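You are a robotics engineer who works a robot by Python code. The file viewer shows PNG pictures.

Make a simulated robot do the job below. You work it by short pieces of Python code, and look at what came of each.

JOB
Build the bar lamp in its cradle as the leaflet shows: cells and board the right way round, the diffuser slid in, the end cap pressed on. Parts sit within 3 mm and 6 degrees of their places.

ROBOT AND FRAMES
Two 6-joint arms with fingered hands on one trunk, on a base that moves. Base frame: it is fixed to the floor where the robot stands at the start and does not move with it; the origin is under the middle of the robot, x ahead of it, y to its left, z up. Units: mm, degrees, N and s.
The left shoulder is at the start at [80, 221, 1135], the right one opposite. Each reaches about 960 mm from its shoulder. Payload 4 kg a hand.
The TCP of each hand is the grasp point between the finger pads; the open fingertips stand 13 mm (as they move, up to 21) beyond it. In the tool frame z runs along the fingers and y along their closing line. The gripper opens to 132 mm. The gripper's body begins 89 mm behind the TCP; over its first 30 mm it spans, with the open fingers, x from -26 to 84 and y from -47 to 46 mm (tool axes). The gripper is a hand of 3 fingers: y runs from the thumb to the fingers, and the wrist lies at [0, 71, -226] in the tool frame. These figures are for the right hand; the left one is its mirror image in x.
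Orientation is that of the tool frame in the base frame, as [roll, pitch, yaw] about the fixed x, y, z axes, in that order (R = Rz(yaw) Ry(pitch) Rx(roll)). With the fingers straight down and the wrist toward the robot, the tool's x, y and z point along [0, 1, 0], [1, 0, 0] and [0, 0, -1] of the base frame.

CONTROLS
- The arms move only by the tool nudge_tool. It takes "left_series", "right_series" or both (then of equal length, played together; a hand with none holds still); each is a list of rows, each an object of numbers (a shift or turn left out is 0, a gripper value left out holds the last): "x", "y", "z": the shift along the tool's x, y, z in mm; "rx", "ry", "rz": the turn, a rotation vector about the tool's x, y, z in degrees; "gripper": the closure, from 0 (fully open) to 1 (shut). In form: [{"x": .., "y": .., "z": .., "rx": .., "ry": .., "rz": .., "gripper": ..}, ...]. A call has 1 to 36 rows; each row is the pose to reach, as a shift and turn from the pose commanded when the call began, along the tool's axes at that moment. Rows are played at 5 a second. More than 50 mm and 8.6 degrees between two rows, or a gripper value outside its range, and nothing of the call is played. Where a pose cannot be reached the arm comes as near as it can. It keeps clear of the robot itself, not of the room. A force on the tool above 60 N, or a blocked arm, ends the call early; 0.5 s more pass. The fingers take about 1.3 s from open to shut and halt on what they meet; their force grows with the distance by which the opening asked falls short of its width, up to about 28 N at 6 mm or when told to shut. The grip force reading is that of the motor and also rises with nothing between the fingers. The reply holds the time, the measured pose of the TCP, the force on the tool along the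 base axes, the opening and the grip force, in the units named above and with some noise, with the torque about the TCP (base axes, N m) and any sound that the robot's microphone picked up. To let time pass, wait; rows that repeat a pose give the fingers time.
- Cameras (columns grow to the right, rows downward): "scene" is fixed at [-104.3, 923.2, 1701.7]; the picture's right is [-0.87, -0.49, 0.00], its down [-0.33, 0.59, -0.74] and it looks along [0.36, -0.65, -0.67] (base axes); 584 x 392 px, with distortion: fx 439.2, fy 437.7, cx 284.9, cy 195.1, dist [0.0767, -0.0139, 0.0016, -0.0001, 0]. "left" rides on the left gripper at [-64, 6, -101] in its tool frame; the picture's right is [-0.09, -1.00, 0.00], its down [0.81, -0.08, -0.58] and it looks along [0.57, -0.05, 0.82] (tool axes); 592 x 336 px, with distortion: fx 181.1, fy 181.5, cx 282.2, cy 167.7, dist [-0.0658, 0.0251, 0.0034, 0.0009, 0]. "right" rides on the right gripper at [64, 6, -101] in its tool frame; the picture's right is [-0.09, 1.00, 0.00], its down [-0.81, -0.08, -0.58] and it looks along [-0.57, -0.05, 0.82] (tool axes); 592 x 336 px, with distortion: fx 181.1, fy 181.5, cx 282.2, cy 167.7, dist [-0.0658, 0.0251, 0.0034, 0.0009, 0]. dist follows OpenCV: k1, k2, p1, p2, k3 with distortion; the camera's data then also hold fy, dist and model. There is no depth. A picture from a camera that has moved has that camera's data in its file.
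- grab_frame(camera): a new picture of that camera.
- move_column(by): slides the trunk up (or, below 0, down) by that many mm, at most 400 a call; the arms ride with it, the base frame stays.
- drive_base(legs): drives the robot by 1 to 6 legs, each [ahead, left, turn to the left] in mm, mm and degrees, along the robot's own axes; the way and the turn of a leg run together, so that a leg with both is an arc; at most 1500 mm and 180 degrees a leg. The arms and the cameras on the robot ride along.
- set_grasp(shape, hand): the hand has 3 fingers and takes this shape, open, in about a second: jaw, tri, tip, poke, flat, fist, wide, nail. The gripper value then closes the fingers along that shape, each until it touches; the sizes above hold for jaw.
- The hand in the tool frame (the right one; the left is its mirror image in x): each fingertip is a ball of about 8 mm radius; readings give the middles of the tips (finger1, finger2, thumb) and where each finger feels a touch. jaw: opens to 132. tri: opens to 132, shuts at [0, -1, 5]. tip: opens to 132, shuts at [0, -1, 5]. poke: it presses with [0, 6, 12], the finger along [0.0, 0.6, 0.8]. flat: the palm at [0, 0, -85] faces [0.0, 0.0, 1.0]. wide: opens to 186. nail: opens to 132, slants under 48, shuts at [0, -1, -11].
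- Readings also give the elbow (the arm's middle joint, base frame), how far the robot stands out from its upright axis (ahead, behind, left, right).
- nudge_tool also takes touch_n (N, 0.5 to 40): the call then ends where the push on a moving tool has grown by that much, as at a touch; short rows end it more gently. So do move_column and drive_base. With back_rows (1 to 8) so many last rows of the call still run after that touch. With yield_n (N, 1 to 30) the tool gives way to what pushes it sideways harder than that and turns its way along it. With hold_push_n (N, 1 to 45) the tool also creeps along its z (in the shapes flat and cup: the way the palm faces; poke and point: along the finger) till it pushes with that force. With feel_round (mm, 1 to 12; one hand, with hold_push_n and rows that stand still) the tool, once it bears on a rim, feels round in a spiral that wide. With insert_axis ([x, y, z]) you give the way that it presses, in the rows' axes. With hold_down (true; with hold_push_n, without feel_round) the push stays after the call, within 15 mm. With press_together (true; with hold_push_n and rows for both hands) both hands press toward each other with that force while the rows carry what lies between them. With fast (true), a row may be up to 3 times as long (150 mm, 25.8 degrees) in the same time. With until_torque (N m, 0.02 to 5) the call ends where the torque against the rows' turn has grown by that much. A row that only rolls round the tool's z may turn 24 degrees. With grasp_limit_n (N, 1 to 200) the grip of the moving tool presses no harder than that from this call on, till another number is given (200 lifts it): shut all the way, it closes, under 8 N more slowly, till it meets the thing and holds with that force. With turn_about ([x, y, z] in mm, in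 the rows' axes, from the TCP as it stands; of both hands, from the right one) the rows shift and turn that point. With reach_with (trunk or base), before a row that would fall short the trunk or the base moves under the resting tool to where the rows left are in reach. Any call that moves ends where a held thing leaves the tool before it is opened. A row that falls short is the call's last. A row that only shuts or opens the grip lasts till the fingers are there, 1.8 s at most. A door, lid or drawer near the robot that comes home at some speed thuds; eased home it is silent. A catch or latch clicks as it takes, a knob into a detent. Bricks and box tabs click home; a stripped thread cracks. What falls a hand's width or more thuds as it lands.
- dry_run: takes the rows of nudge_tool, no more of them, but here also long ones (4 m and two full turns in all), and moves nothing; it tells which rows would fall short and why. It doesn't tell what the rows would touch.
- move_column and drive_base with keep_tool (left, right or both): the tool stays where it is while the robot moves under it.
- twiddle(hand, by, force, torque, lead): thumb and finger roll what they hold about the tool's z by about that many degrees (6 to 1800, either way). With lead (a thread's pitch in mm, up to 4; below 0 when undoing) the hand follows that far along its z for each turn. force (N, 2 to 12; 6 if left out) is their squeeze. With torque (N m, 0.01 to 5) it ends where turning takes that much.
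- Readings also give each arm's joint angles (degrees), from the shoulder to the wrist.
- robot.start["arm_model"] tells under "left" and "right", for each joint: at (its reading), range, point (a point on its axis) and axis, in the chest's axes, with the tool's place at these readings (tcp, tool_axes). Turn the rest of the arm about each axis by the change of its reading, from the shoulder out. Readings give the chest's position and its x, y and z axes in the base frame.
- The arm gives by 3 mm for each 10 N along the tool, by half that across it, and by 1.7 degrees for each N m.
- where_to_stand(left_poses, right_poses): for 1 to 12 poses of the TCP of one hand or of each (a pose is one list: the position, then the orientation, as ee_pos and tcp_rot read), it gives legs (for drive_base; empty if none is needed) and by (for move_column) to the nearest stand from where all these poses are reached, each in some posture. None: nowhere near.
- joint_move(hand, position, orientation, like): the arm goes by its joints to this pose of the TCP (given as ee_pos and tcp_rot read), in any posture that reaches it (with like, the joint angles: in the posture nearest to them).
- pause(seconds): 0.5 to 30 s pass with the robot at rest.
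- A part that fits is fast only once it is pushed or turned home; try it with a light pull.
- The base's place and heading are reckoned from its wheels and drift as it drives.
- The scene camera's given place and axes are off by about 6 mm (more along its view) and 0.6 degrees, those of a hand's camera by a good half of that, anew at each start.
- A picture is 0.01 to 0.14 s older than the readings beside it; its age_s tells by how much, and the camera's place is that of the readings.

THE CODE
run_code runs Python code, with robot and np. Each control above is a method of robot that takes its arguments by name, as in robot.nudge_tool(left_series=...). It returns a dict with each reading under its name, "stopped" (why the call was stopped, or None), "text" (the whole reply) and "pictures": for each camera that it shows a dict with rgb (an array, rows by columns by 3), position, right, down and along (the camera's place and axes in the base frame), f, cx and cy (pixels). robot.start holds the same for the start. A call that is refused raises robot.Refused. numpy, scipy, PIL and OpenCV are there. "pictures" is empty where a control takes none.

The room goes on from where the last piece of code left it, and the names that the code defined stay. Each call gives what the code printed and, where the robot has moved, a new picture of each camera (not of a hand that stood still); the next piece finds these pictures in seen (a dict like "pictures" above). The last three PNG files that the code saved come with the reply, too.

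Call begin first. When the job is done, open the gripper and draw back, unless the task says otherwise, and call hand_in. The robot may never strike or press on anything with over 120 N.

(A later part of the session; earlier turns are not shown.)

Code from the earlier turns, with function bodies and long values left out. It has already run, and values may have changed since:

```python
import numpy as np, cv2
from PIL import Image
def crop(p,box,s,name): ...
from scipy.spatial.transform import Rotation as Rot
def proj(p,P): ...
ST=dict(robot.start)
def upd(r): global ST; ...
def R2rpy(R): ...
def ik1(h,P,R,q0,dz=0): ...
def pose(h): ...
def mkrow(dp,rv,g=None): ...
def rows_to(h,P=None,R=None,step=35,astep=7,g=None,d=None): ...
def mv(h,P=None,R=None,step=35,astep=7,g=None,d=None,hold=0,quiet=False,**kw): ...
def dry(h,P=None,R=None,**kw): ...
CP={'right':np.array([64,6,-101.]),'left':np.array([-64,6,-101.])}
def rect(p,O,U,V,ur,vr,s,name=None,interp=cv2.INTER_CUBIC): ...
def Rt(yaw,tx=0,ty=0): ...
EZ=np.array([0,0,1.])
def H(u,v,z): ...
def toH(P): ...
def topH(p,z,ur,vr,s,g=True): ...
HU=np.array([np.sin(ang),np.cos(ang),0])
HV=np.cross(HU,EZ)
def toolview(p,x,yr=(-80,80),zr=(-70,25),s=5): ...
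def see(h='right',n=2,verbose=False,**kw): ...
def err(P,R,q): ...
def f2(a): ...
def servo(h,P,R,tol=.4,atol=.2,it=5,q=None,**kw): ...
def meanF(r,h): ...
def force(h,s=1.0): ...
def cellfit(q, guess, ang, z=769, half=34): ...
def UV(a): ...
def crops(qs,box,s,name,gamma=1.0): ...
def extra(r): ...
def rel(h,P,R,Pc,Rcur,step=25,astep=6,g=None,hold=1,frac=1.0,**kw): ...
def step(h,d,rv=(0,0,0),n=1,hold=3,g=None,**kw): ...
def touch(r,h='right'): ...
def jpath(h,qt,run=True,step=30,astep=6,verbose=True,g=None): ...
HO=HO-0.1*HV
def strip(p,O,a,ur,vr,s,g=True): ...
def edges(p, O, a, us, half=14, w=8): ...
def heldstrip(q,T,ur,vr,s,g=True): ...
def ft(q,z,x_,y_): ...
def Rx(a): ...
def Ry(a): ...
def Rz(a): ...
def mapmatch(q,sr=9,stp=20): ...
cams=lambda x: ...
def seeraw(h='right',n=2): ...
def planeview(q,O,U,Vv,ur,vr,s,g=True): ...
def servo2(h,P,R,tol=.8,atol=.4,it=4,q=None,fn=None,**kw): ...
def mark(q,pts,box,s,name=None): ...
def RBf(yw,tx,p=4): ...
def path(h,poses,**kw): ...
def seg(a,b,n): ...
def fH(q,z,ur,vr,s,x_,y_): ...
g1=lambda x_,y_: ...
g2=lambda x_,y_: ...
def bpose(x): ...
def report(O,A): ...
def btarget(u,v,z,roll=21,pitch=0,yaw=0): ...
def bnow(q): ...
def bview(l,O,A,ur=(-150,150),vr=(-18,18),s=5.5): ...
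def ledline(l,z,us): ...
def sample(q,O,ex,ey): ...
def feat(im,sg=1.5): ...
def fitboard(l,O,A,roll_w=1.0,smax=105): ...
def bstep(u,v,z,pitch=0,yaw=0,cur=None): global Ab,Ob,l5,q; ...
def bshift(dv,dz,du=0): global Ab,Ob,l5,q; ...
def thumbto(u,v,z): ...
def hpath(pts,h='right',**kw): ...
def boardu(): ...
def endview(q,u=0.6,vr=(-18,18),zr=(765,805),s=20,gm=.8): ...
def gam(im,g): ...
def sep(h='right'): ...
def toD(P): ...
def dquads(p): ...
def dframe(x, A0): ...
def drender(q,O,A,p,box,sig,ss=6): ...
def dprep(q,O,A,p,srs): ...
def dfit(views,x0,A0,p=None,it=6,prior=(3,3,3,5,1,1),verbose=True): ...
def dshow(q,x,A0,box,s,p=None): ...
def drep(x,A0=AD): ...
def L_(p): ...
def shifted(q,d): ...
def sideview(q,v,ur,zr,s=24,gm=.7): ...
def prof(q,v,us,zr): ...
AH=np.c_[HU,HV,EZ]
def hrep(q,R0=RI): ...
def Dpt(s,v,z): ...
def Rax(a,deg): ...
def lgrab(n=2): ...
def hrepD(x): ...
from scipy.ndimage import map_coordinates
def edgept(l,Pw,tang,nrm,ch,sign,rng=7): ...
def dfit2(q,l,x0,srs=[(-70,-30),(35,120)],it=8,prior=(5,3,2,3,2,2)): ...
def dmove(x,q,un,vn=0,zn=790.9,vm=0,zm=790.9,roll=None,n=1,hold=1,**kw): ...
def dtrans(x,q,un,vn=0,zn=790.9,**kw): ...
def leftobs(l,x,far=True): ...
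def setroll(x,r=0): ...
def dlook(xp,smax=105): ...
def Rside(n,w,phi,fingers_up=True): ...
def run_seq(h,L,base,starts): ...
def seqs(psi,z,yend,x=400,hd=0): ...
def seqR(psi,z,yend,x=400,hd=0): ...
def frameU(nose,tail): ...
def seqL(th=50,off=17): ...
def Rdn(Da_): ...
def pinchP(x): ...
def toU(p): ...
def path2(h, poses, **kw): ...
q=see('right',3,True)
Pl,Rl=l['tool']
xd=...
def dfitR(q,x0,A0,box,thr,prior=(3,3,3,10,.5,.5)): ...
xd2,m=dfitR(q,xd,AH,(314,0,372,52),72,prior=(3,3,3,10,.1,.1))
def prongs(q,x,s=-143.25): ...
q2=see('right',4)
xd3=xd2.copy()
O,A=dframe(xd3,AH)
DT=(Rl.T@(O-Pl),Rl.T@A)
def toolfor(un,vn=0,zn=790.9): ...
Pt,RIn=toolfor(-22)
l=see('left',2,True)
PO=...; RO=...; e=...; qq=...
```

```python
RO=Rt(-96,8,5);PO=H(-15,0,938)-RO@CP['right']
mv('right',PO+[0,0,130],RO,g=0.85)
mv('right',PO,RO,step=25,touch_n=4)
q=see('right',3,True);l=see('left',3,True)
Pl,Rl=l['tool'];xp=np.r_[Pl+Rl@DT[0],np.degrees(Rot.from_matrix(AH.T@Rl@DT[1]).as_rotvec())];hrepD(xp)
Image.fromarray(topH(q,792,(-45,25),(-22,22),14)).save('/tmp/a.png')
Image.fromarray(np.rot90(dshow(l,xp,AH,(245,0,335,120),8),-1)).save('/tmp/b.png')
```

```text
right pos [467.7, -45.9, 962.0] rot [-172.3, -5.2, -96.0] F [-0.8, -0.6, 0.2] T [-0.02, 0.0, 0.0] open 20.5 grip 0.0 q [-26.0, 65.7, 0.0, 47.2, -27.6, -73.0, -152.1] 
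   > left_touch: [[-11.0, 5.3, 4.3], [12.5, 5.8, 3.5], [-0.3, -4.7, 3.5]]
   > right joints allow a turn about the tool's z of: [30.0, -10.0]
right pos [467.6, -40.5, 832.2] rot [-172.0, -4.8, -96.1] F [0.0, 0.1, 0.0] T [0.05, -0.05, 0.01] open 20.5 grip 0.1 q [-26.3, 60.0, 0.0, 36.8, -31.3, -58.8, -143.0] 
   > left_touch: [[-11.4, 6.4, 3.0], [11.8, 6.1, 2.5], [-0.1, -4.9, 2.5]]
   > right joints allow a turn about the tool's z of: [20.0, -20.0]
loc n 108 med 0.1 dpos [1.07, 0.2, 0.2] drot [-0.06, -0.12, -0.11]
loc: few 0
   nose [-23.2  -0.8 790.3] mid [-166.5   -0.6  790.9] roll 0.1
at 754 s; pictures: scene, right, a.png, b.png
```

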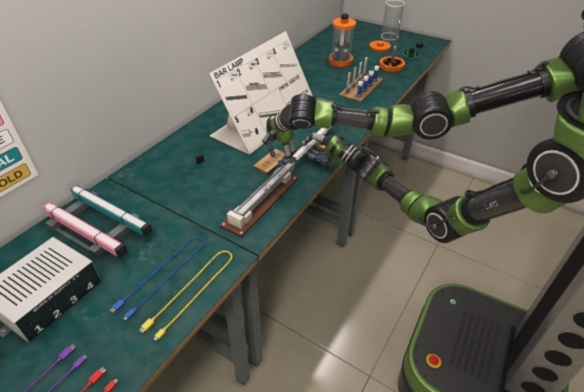

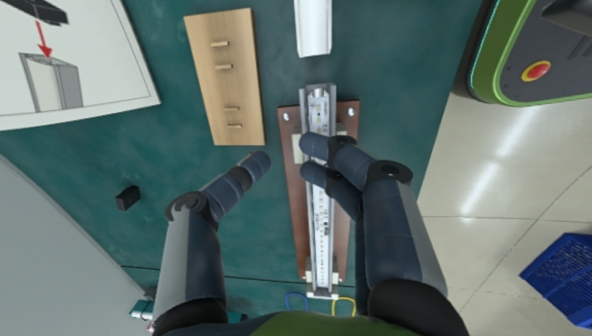

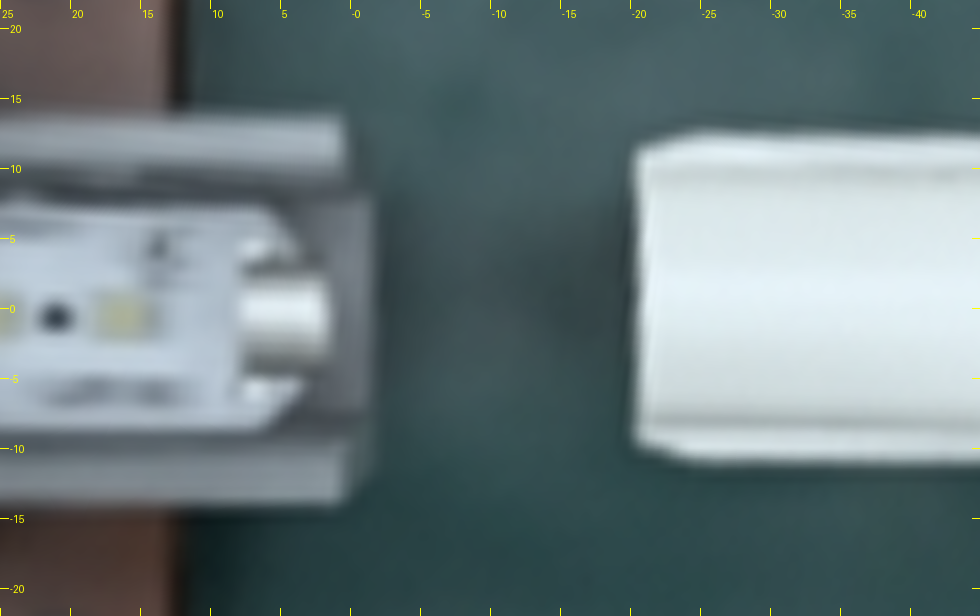

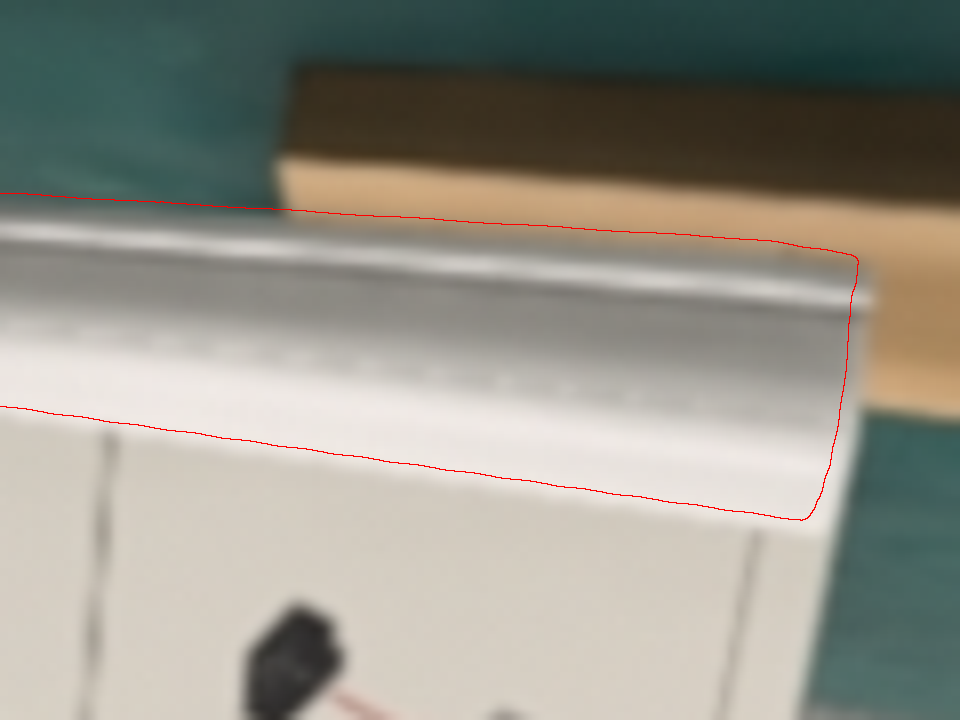

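```python
def topmeas(q,un):
    im=rect(q,HO+791.7*EZ,HU,HV,(un-12,un+10),(-5,5),10).astype(float)[...,0].mean(0);u=np.linspace(un-12,un+9.9,len(im))
    g=np.gradient(cv2.GaussianBlur(im[None],(0,0),3)[0]);ue=u[g.argmin()]
    def cen(z,us,w):
        im=rect(q,HO+z*EZ,HU,HV,us,(-18,18),10).astype(float)[...,0].mean(1)[::-1];v=np.linspace(-17.9,18,len(im));g=np.gradient(cv2.GaussianBlur(im[None],(0,0),3)[0])
        a=(v<-w+2.5)&(v>-w-3);b=(v>w-2.5)&(v<w+3);lo=v[a][g[a].argmax()];hi=v[b][g[b].argmin()];return round((lo+hi)/2,2),round(hi-lo,2)
    e=min(ue,0)
    out=dict(u=round(ue,1),d1=cen(792,(e-14,e-6),11.5),d2=cen(792,(-48,-40),11.5),h=cen(794.7,(2,9),13.4));print({k:np.array(v).tolist() for k,v in out.items()});return out
def lstep(pts,**kw):
    R=pose('left')[1];rows=[mkrow(R.T@(u*HU+v*HV+z*EZ),(0,0,0)) for u,v,z in pts]
    r=upd(robot.nudge_tool(left_series=rows,**kw));print(r['stopped'] or '',ST['left_ft_force'],sep('left'),ST['time_s']);return r
topmeas(q,-20)
lstep([(8,-.4,0),(16,-.8,0),(16,-.8,0)],touch_n=2)
q=see('right',2);tm=topmeas(q,-4);l=seeraw('left',4)
Image.fromarray(sideview(l,-12.4,(-22,8),(780,806),30,.9)).save('/tmp/a.png')
print('housing',[(float(a),float(b)) for a,b in prof(l,-13.4,(2.5,4),(782,802))]);print('diff',[(float(a),float(b)) for a,b in prof(l,-11.5,(-16,-10),(782,806))])
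```

```text
{'u': -20.6, 'd1': [0.75, 23.1], 'd2': [0.65, 23.3], 'h': [-0.15, 27.1]}
 [-0.2, -0.1, -0.3] 19.3 756.3
{'u': -5.2, 'd1': [1.2, 23.2], 'd2': [0.95, 23.3], 'h': [-0.1, 27.0]}
housing []
diff [(787.5, 11.2), (789.1, -0.8), (790.4, -2.5), (792.1, 7.8), (793.1, -10.4), (794.1, 2.3), (797.3, 2.5), (798.1, 1.7), (799.9, 3.5), (800.7, 2.4), (801.9, -1.3), (803.6, 0.9), (804.7, -12.2)]
at 756 s; pictures: scene, left, a.png
```

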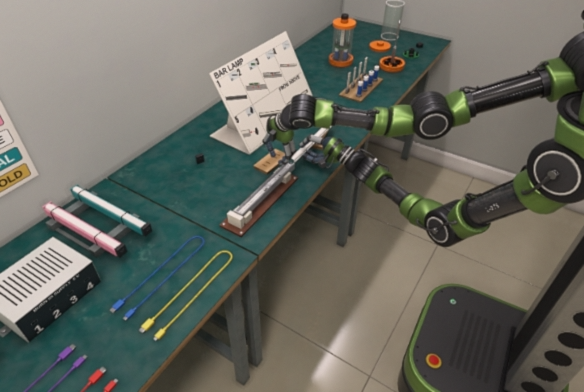

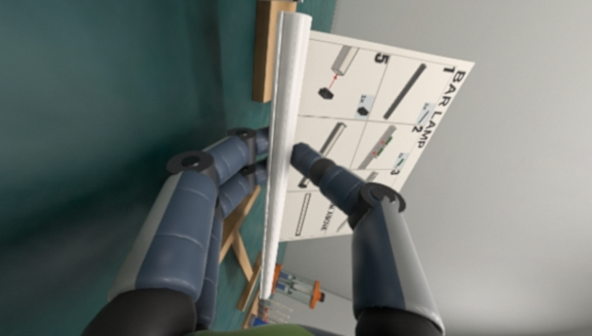

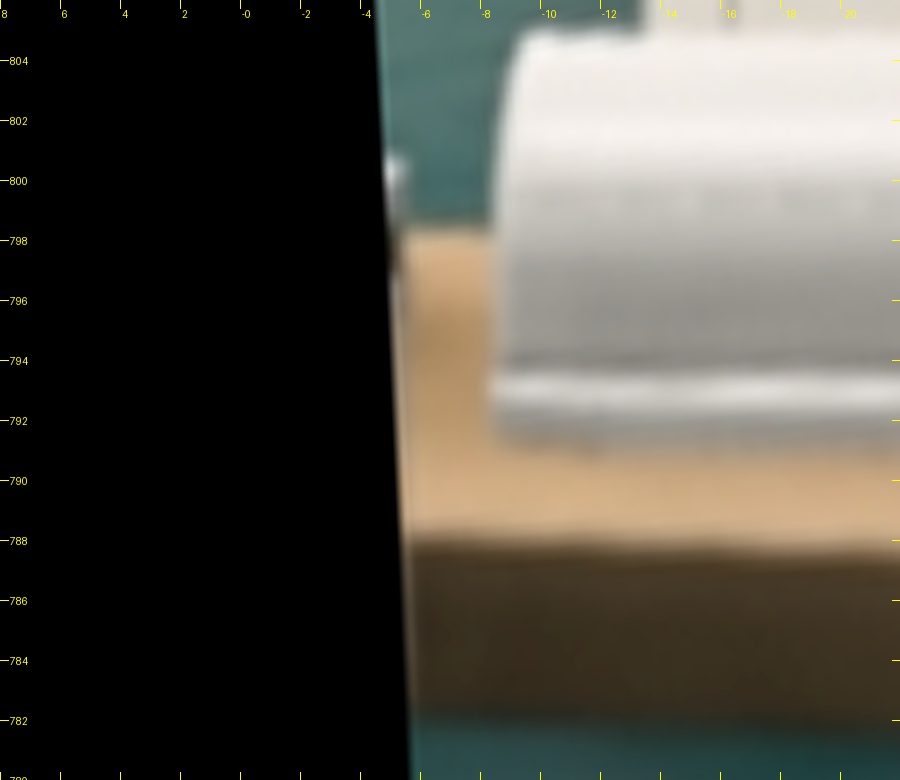

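```python
lstep([(3.2,-1.3,0),(3.2,-1.3,0)],touch_n=2)
def look2(un):
    q=see('right',2);tm=topmeas(q,un);l=seeraw('left',4);print('cam',toH(l['position']).round(1))
    Image.fromarray(sideview(l,-12.4,(-20,10),(780,806),30,.9)).save('/tmp/a.png');Image.fromarray(topH(q,792,(-25,25),(-18,18),16)).save('/tmp/b.png');return q,l,tm
q,l,tm=look2(-2)
crop(l,(255,0,325,30),14,'/tmp/c.png')
```

```text
[-0.2, -1.3, -0.8] 20.3 756.9
{'u': -2.7, 'd1': [-1.1, 23.4], 'd2': [-0.95, 23.3], 'h': [0.0, 27.0]}
cam [-15.8 -98.3 822.8]
at 757 s; pictures: scene, a.png, b.png, c.png
```

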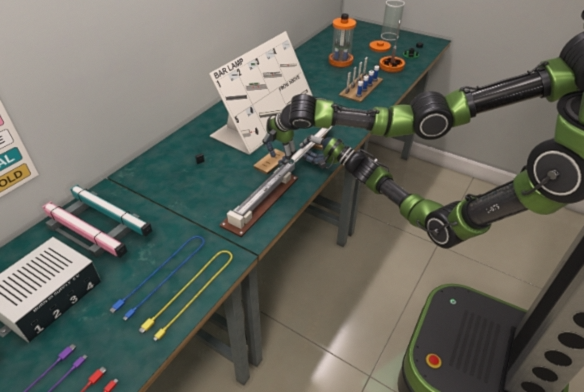

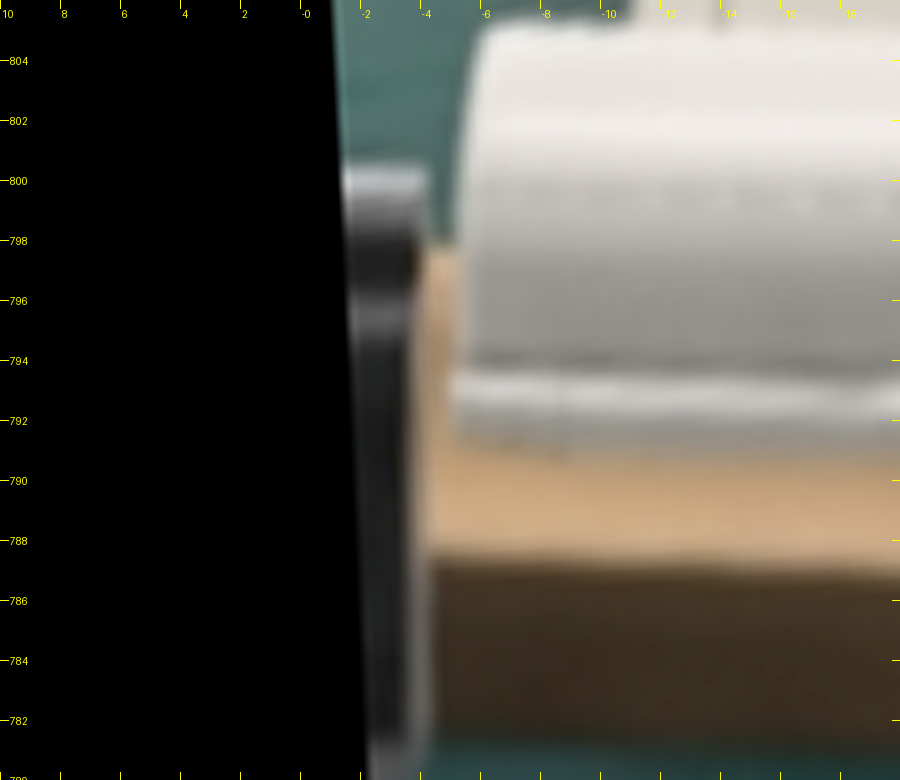

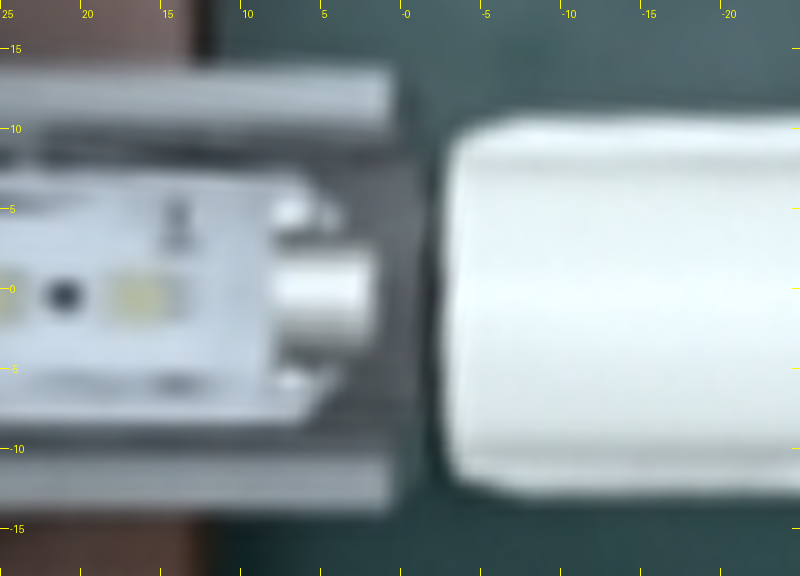

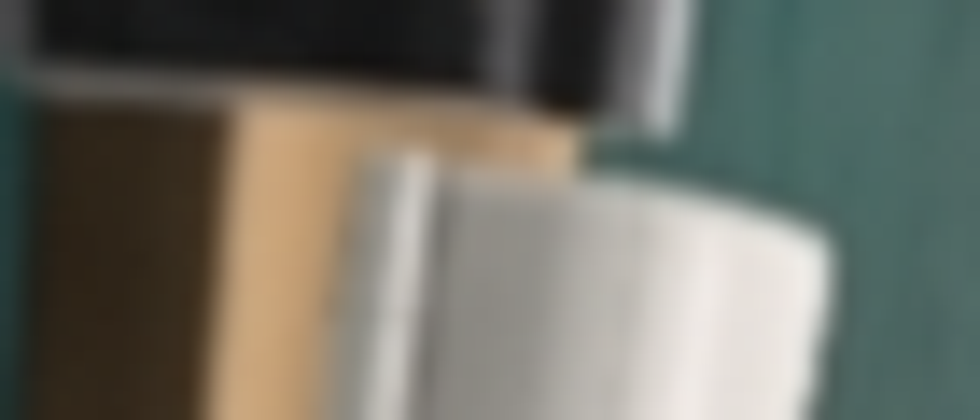

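```python
r=lstep([(0.8,.8,-.7),(1.8,.8,-.7),(2.8,.8,-.7),(3.8,.8,-.7),(4.8,.8,-.7),(5.8,.8,-.7),(6.8,.8,-.7),(6.8,.8,-.7)],touch_n=2)
print(force('left',.5))
q,l,tm=look2(2);crop(l,(255,0,325,30),14,'/tmp/c.png')
```

```text
[0.2, 0.7, 0.5] 20.3 758.8
[-0.3  0.3  0. ]
{'u': 5.6, 'd1': [-0.45, 23.3], 'd2': [-0.35, 23.1], 'h': [0.0, 27.0]}
cam [ -8.1 -97.8 821.5]
at 759 s; pictures: scene, left, a.png, b.png, c.png
```

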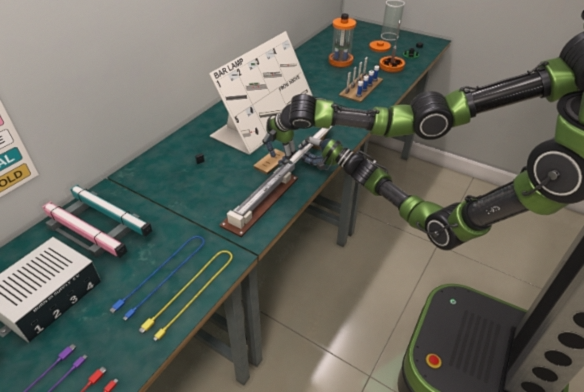

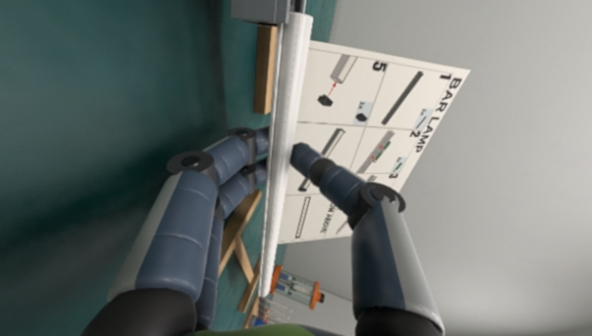

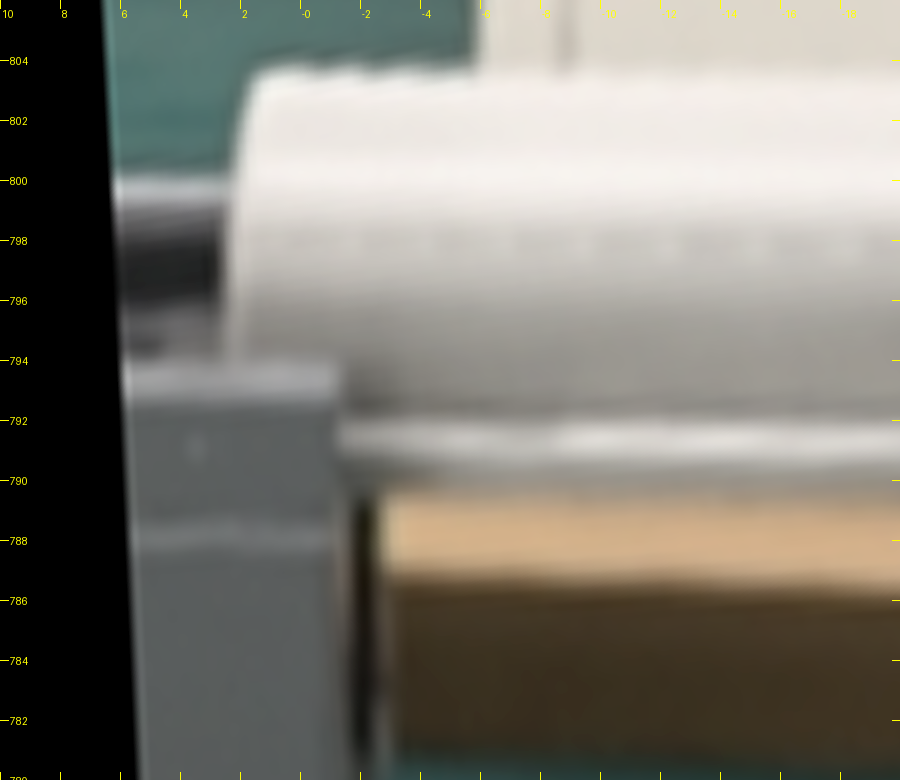

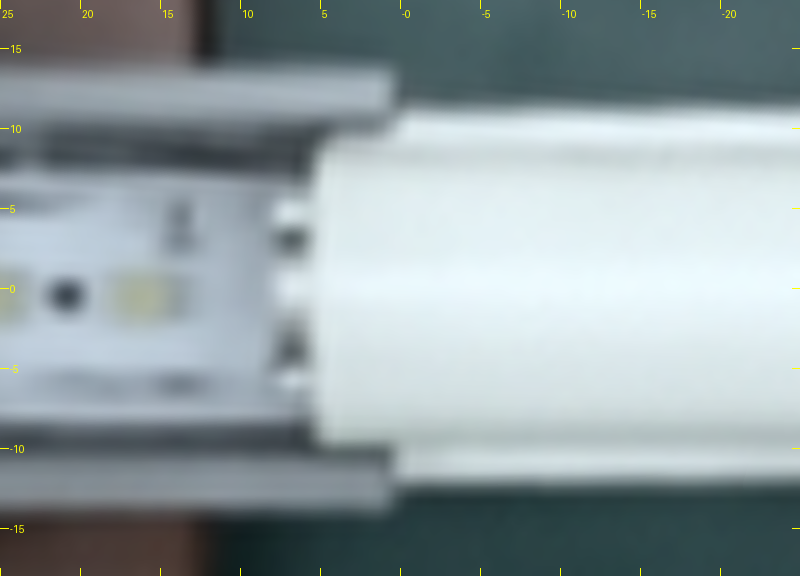

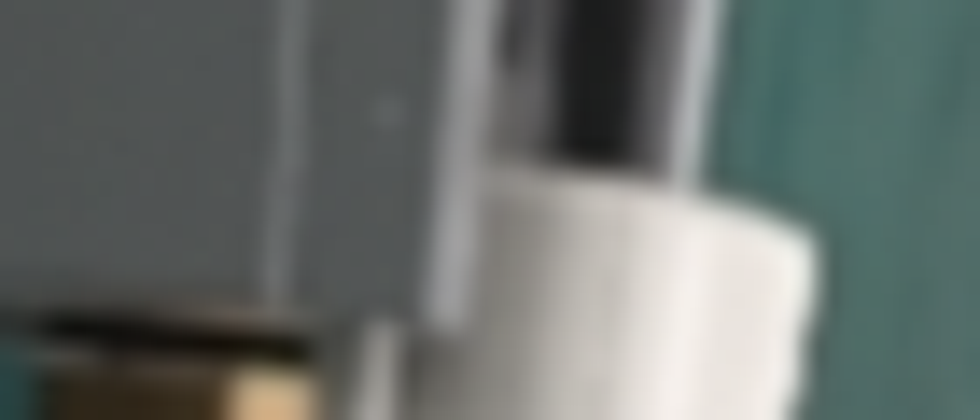

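```python
r=lstep([(2*i,min(.4,.2*i),-min(.2,.1*i)) for i in range(1,11)]+[(20,.4,-.2)],touch_n=3)
print(force('left',.5),ST['left_ft_torque'])
q,l,tm=look2(25)
Image.fromarray(sideview(l,-12.4,(-30,30),(780,806),18,.9)).save('/tmp/a.png');Image.fromarray(topH(q,792,(-50,40),(-18,18),12)).save('/tmp/b.png')
```

```text
[0.4, 0.1, -0.6] 20.3 762.0
[-0.2  0.3  0.1] [0.05, 0.0, -0.01]
{'u': 26.4, 'd1': [-0.8, 23.2], 'd2': [-0.65, 23.1], 'h': [-0.4, 27.2]}
cam [ 12.2 -98.4 821.1]
at 762 s; pictures: scene, left, a.png, b.png
```

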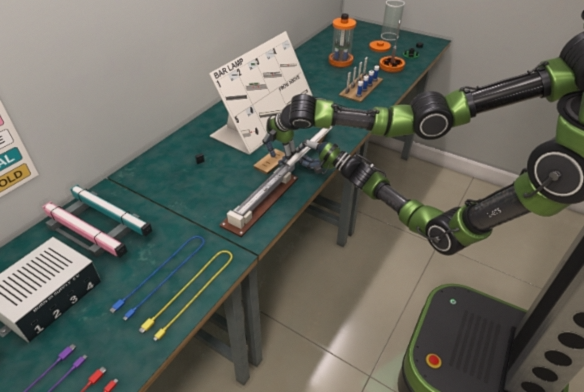

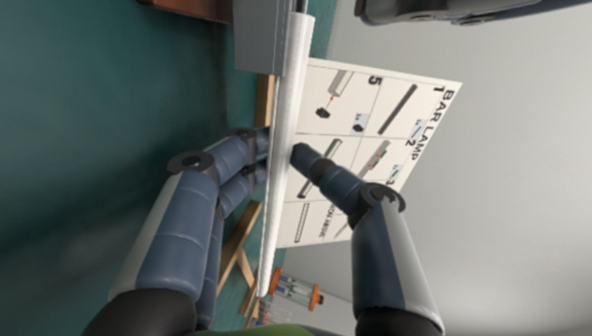

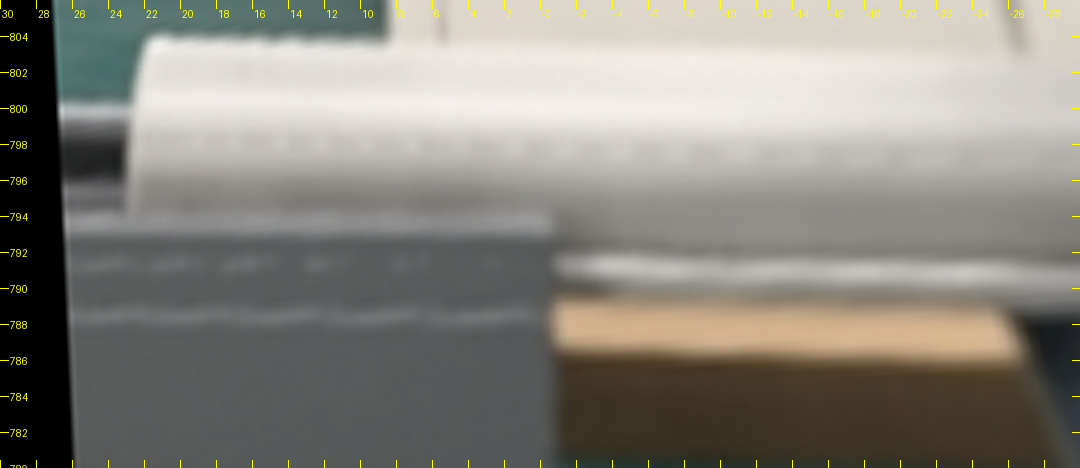

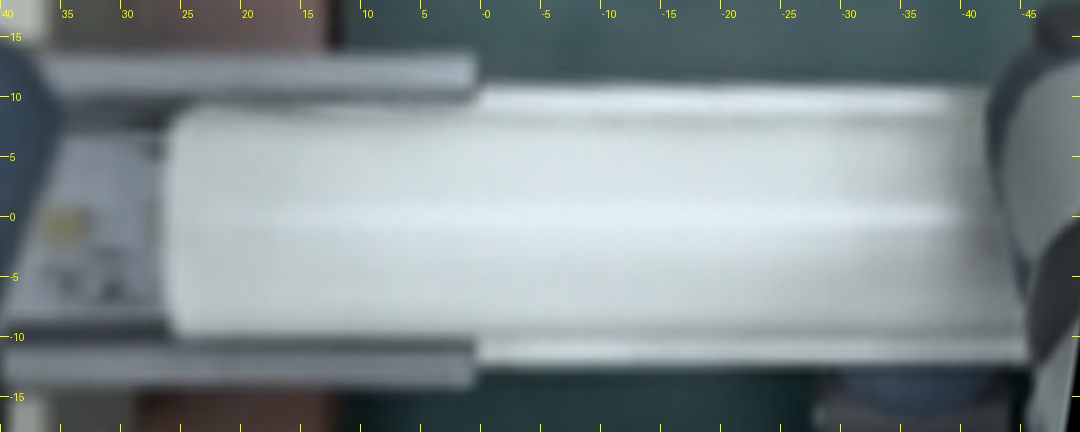

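```python
r=lstep([(2.3*i,min(.7,.2*i),0) for i in range(1,11)]+[(23,.7,0)],touch_n=3)
print(force('left',.5),ST['left_ft_torque'])
q=see('right',2);l=seeraw('left',3);print(toH(l['tool'][0]))
Image.fromarray(sideview(l,-12.4,(-30,55),(780,806),14,.9)).save('/tmp/a.png');Image.fromarray(topH(q,792,(-50,40),(-25,25),12)).save('/tmp/b.png')
```

```text
[0.2, -1.4, 1.1] 20.3 765.2
[-0.7 -0.6  0.9] [0.0, 0.0, 0.02]
[-25.6  -0.6 796.7]
at 766 s; pictures: scene, left, a.png, b.png
```

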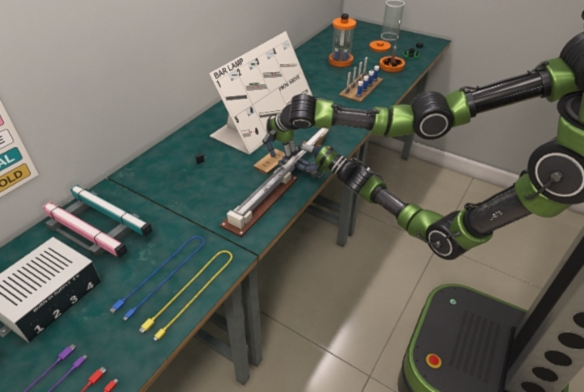

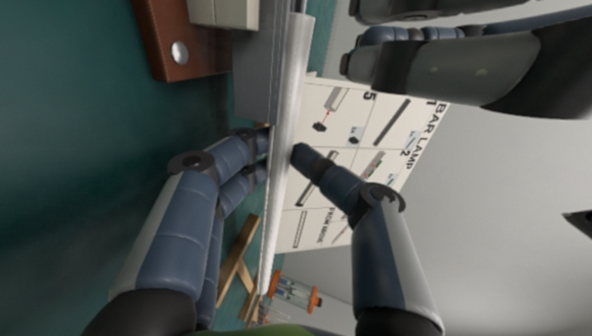

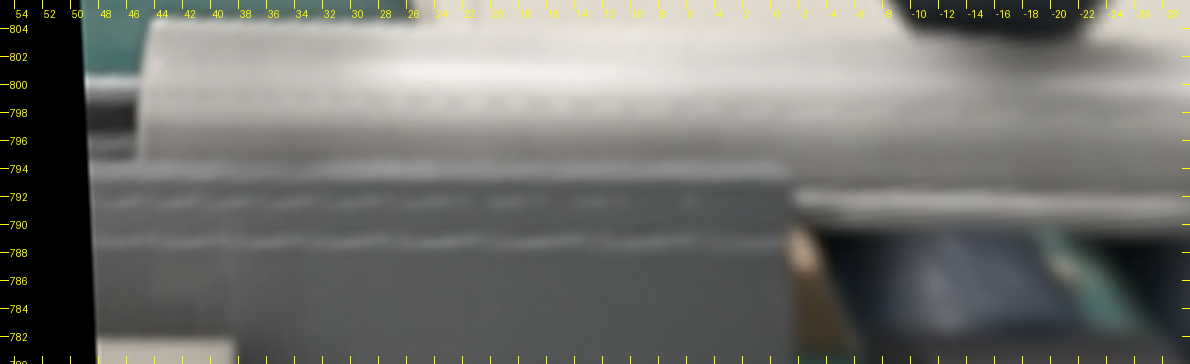

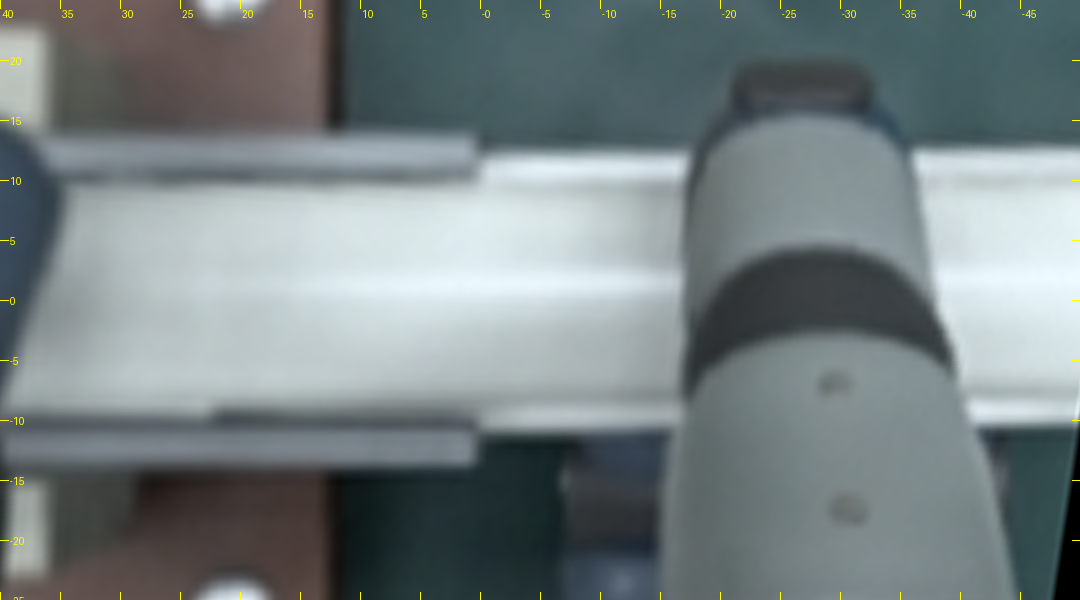

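```python
q0_=q
r=upd(robot.nudge_tool(left_series=[{'gripper':g} for g in (.93,.88,.84,.8,.8,.8)]));print(r['stopped'],ST['left_ft_force'],ST['left_fingertips'],r.get('left_touch'))
q=see('right',2);l=seeraw('left',2)
Image.fromarray(np.vstack([topH(q0_,792,(-50,40),(-20,20),10),topH(q,792,(-50,40),(-20,20),10)])).save('/tmp/b.png')
Image.fromarray(sideview(l,-12.4,(-80,55),(775,810),10,.9)).save('/tmp/a.png')
```

```text
None [-0.6, -0.3, -0.5] [[-12.0, 20.6, 4.8], [12.5, 21.1, 5.2], [0.0, -22.2, 4.1]] None
at 768 s; pictures: scene, left, b.png, a.png
```

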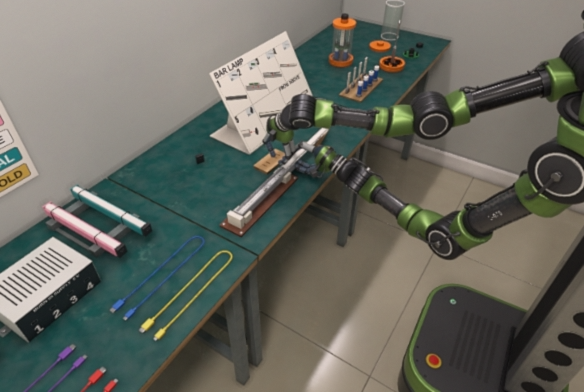

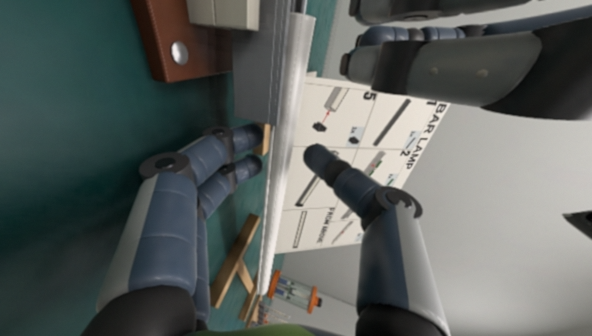

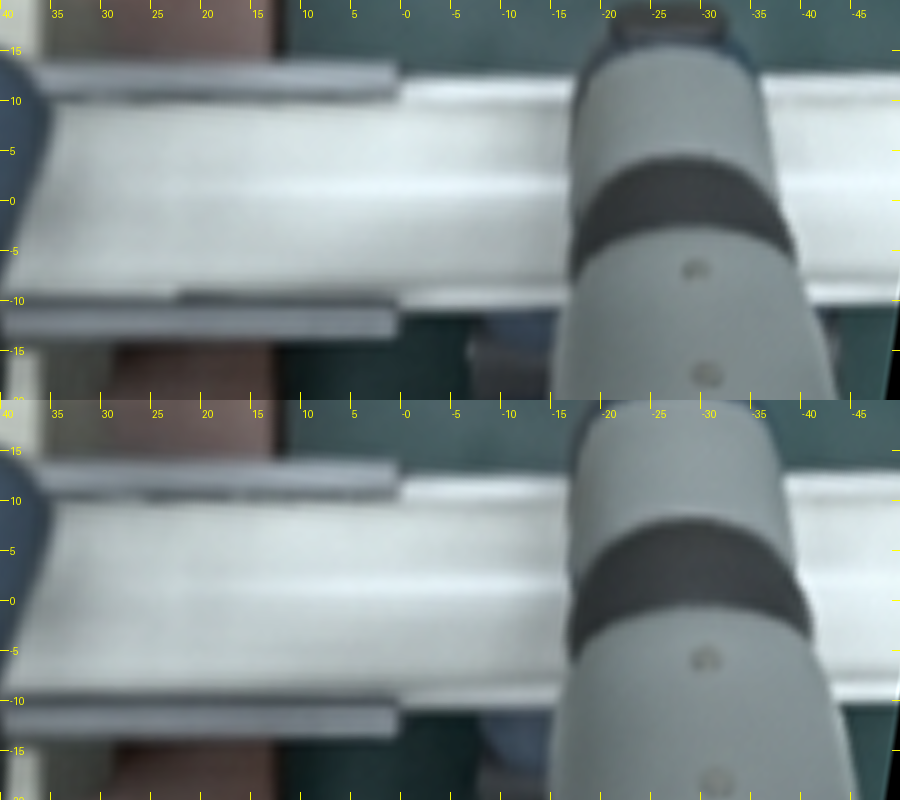

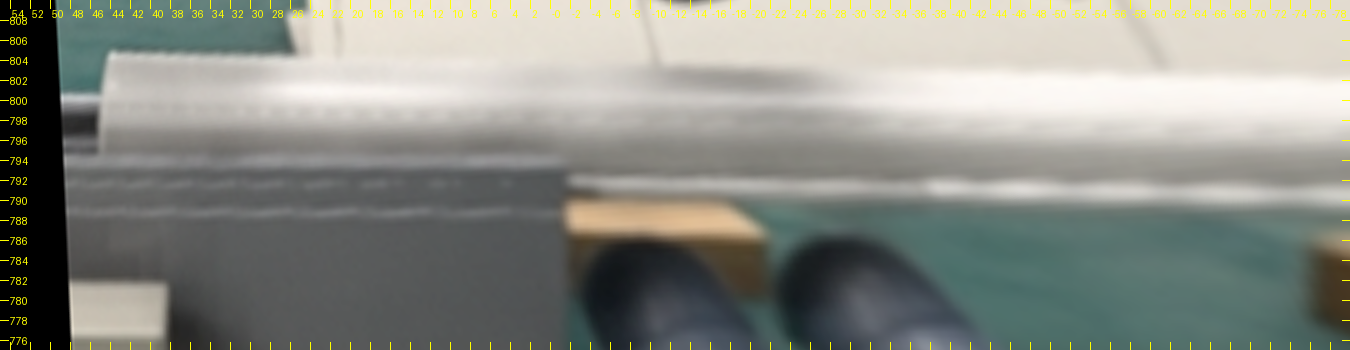

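```python
lstep([(0,-10*i,0) for i in range(1,9)],touch_n=3)
mv('right',PO+[0,0,70],RO)
RLo=Rax(EZ,-35)@Rside(HV,EZ,25,False);PLo=H(120,-130,840)
dry('left',PLo,RLo);mv('left',PLo,RLo)
RPu=Rt(-130);tip=np.array([0,-62,4.])
def thumbP(u,v,z,R=RPu,t=None): return H(u,v,z)-R@(tip if t is None else t)
for u in (-260,-120,-5):
    qq,e=ik1('right',thumbP(u,0,792),RPu,ST['right_joint angles']);print(u,qq.round(),round(e,1))
mv('right',thumbP(-262,2,850),RPu,g=0.2)
q=see('right',3,True);tip=np.array(ST['right_fingertips'][2]);print(tip)
xs=dfit([(q,[(-147,-20)])],np.r_[H(47-143.25,1.5,788.5),0,1.3,-.4],AH,it=10,prior=(2,3,1,1,.5,2));hrepD(xs)
O,A=dframe(xs,AH);print('tail',toH(O+A@[-143.25,0,0]))
Image.fromarray(dshow(q,xs,AH,(150,0,450,300),3)).save('/tmp/a.png')
```

```text
[0.3, 0.2, 0.0] 43.0 771.9
right pos [467.6, -46.5, 907.4] rot [-171.9, -4.8, -96.1] F [0.4, 1.0, 0.1] T [0.01, 0.03, 0.01] open 20.5 grip 0.0 q [-25.9, 61.6, 0.0, 46.1, -28.3, -67.9, -149.4] 
   > right joints allow a turn about the tool's z of: [30.0, -20.0]
left hand would fall short: row 3, 4, 5, 6 (row 3: joint 4 at its end (1 is at the shoulder); short by 28.0 mm and 6.0 degrees; another posture of the arm reaches the last pose; with reach_with the robot looks for a place from which the rows are in reach)
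left fingertips at the last pose, as now bent (base frame): [[325.0, 57.0, 819.0], [310.0, 39.0, 819.0], [331.0, 37.0, 858.0]]
left pos [345.5, -53.4, 811.1] rot [-111.2, -0.1, -104.4] F [0.3, 0.6, -0.3] T [0.01, -0.01, 0.01] open 26.2 grip 0.1 q [-18.3, 0.6, 0.0, 96.3, -162.1, -12.6, -18.8] 
   > left hand out of reach, approached as far as the arm can: row 3 (row 3: joint 4 at its end (1 is at the shoulder); short by 27.0 mm and 6.0 degrees)
   > left joints allow a turn about the tool's z of: [0.0, 0.0]
-260 [  -6.   36.    0.   78.  -27.  -84. -139.] 0.0
-120 [ -19.   42.    0.   66.  -33.  -86. -126.] 0.0
-5 [ -28.   54.    0.   45.  -37.  -83. -113.] 0.0
right pos [379.2, -304.3, 855.5] rot [-179.6, -0.2, -130.0] F [-0.3, 0.1, -1.0] T [-0.02, 0.0, 0.0] open 106.3 grip 0.1 q [-5.8, 39.3, 0.0, 82.7, -27.7, -91.0, -143.0] 
   > right joints allow a turn about the tool's z of: [50.0, -30.0]
loc n 92 med 0.27 dpos [1.68, -0.12, -0.0] drot [0.09, 0.08, -0.06]
[  0.  -62.2   4.3]
   it 9 rms 0.083 774
   nose [ 46.    2.4 788.3] mid [-97.3   1.8 789.5] roll 1.7
tail [-240.5    1.2  790.7]
at 776 s; pictures: scene, right, left, a.png
```

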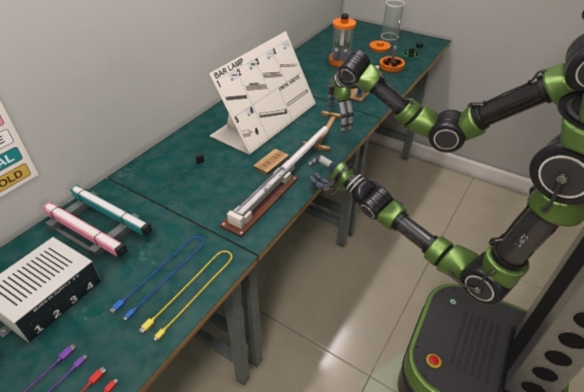

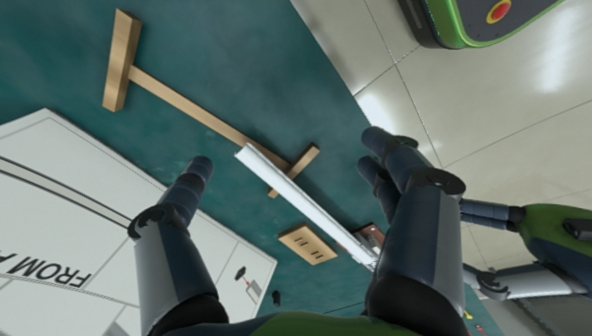

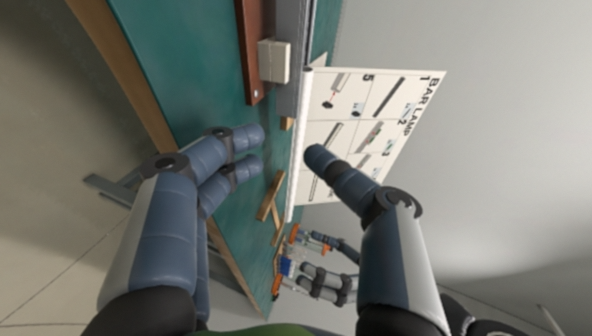

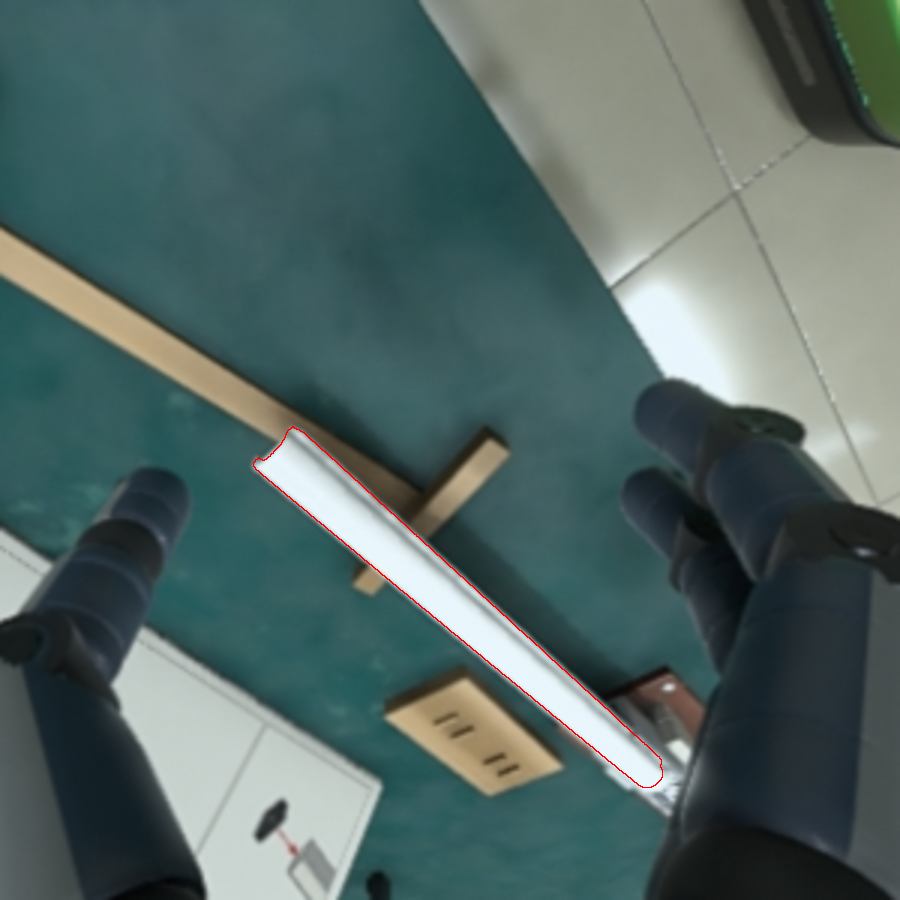

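```python
l=seeraw('left',2)
for sg in (1,-1):
    x_=np.r_[H(46.8-143.25,1.8,789),0,sg*1.05,-.7];O,A=dframe(x_,AH)
    if A[2,0]>0: break
hrepD(x_)
xs=dfit([(q,[(-147,60)])],x_,AH,it=10,prior=(.5,2,.05,.3,.02,1));hrepD(xs)
O,A=dframe(xs,AH);TL=toH(O+A@[-143.25,0,0]);print('tail',TL)
Image.fromarray(np.hstack([dshow(q,xs,AH,(210,120,390,280),4),dshow(l,xs,AH,(260,60,340,220),4)])).save('/tmp/a.png')
P0,R0=pose('left');print(robot.dry_run(left_series=rows_to('left',P0+[-90,-20,90],R0))['text'])
qt,e=ik1('left',[380,190,930],Rt(-30,0,10),[3,15,0,110,-28,-94,-129]);print(qt,e)
T=jpath('left',qt,run=False)
```

```text
nose [ 46.8   0.1 791.6] mid [-96.5   1.8 789. ] roll 0.0
   it 9 rms 0.103 1070
   nose [ 47.1   0.8 791.6] mid [-96.1   2.2 789. ] roll 0.8
tail [-239.3    3.6  786.4]
every row is in reach
left fingertips at the last pose, as now bent (base frame): [[256.0, -61.0, 881.0], [250.0, -84.0, 881.0], [267.0, -76.0, 922.0]]
[   2.3   42.8    0.    89.6  -28.8  -99.9 -131.8] 4.661993997248079e-13
n 26 path [[345.0, -54.0, 814.0], [381.0, -12.0, 881.0], [407.0, 50.0, 935.0], [422.0, 124.0, 967.0], [427.0, 191.0, 970.0], [424.0, 234.0, 952.0], [418.0, 246.0, 929.0], [408.0, 232.0, 915.0], [393.0, 208.0, 919.0]]
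at 776 s; pictures: scene, a.png
```

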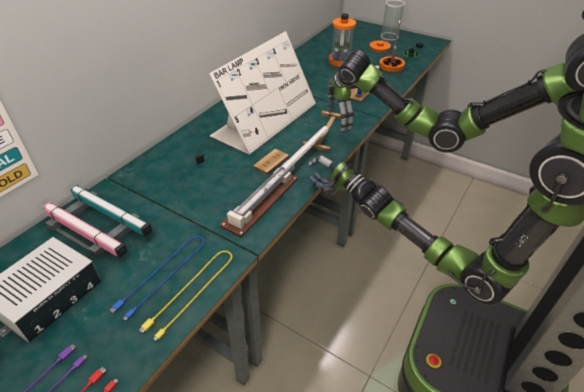

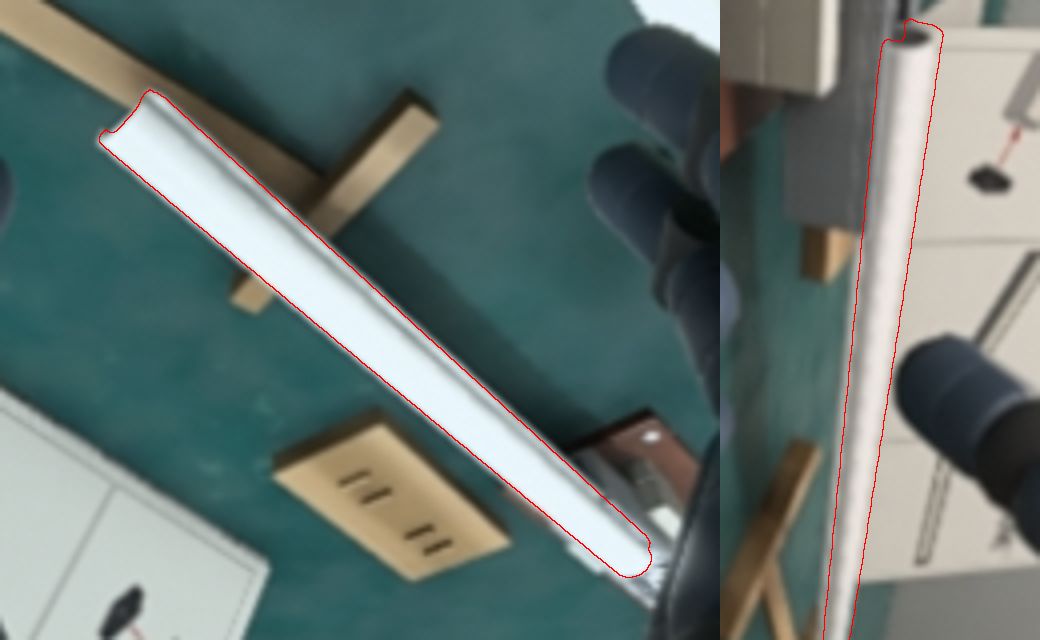

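```python
mv('left',P0+[-30,-10,60],R0)
jpath('left',qt,verbose=False,g=0.3)
rel('right',thumbP(-256,3,820),RPu,*q['tool'])
q=see('right',1);rel('right',thumbP(-256,3,793),RPu,*q['tool'],step=10,touch_n=3)
q=see('right',2);P,R=q['tool'];print('thumb',toH(P+R@tip))
t=toH(P+R@tip)
r=hpath([(3.5*i,(3-t[1])-2*i/20,793-t[2]) for i in range(1,21)],touch_n=3)
q=see('right',2);P,R=q['tool'];print('thumb',toH(P+R@tip),force('right',.5))
```

```text
left pos [315.9, -66.3, 870.6] rot [-111.1, 0.0, -104.3] F [0.0, 0.1, 0.0] T [-0.01, 0.01, 0.02] open 26.2 grip 0.0 q [-21.6, -2.1, 0.0, 109.3, -106.1, -7.4, -76.2] 
   > left joints allow a turn about the tool's z of: [0.0, -340.0]
left pos [384.4, 192.6, 929.5] rot [179.9, -9.9, -30.3] F [-0.9, -0.3, 0.5] T [0.02, -0.01, 0.01] open 92.9 grip 0.1 q [2.6, 43.2, 0.0, 89.1, -28.5, -99.7, -132.2] 
thumb [-255.5    4.   793.5]
[] [] None [1.0, 0.3, 0.1]
thumb [-185.8    1.9  792.9] [ 0.1 -0.   0.5]
at 789 s; pictures: scene, right, left
```

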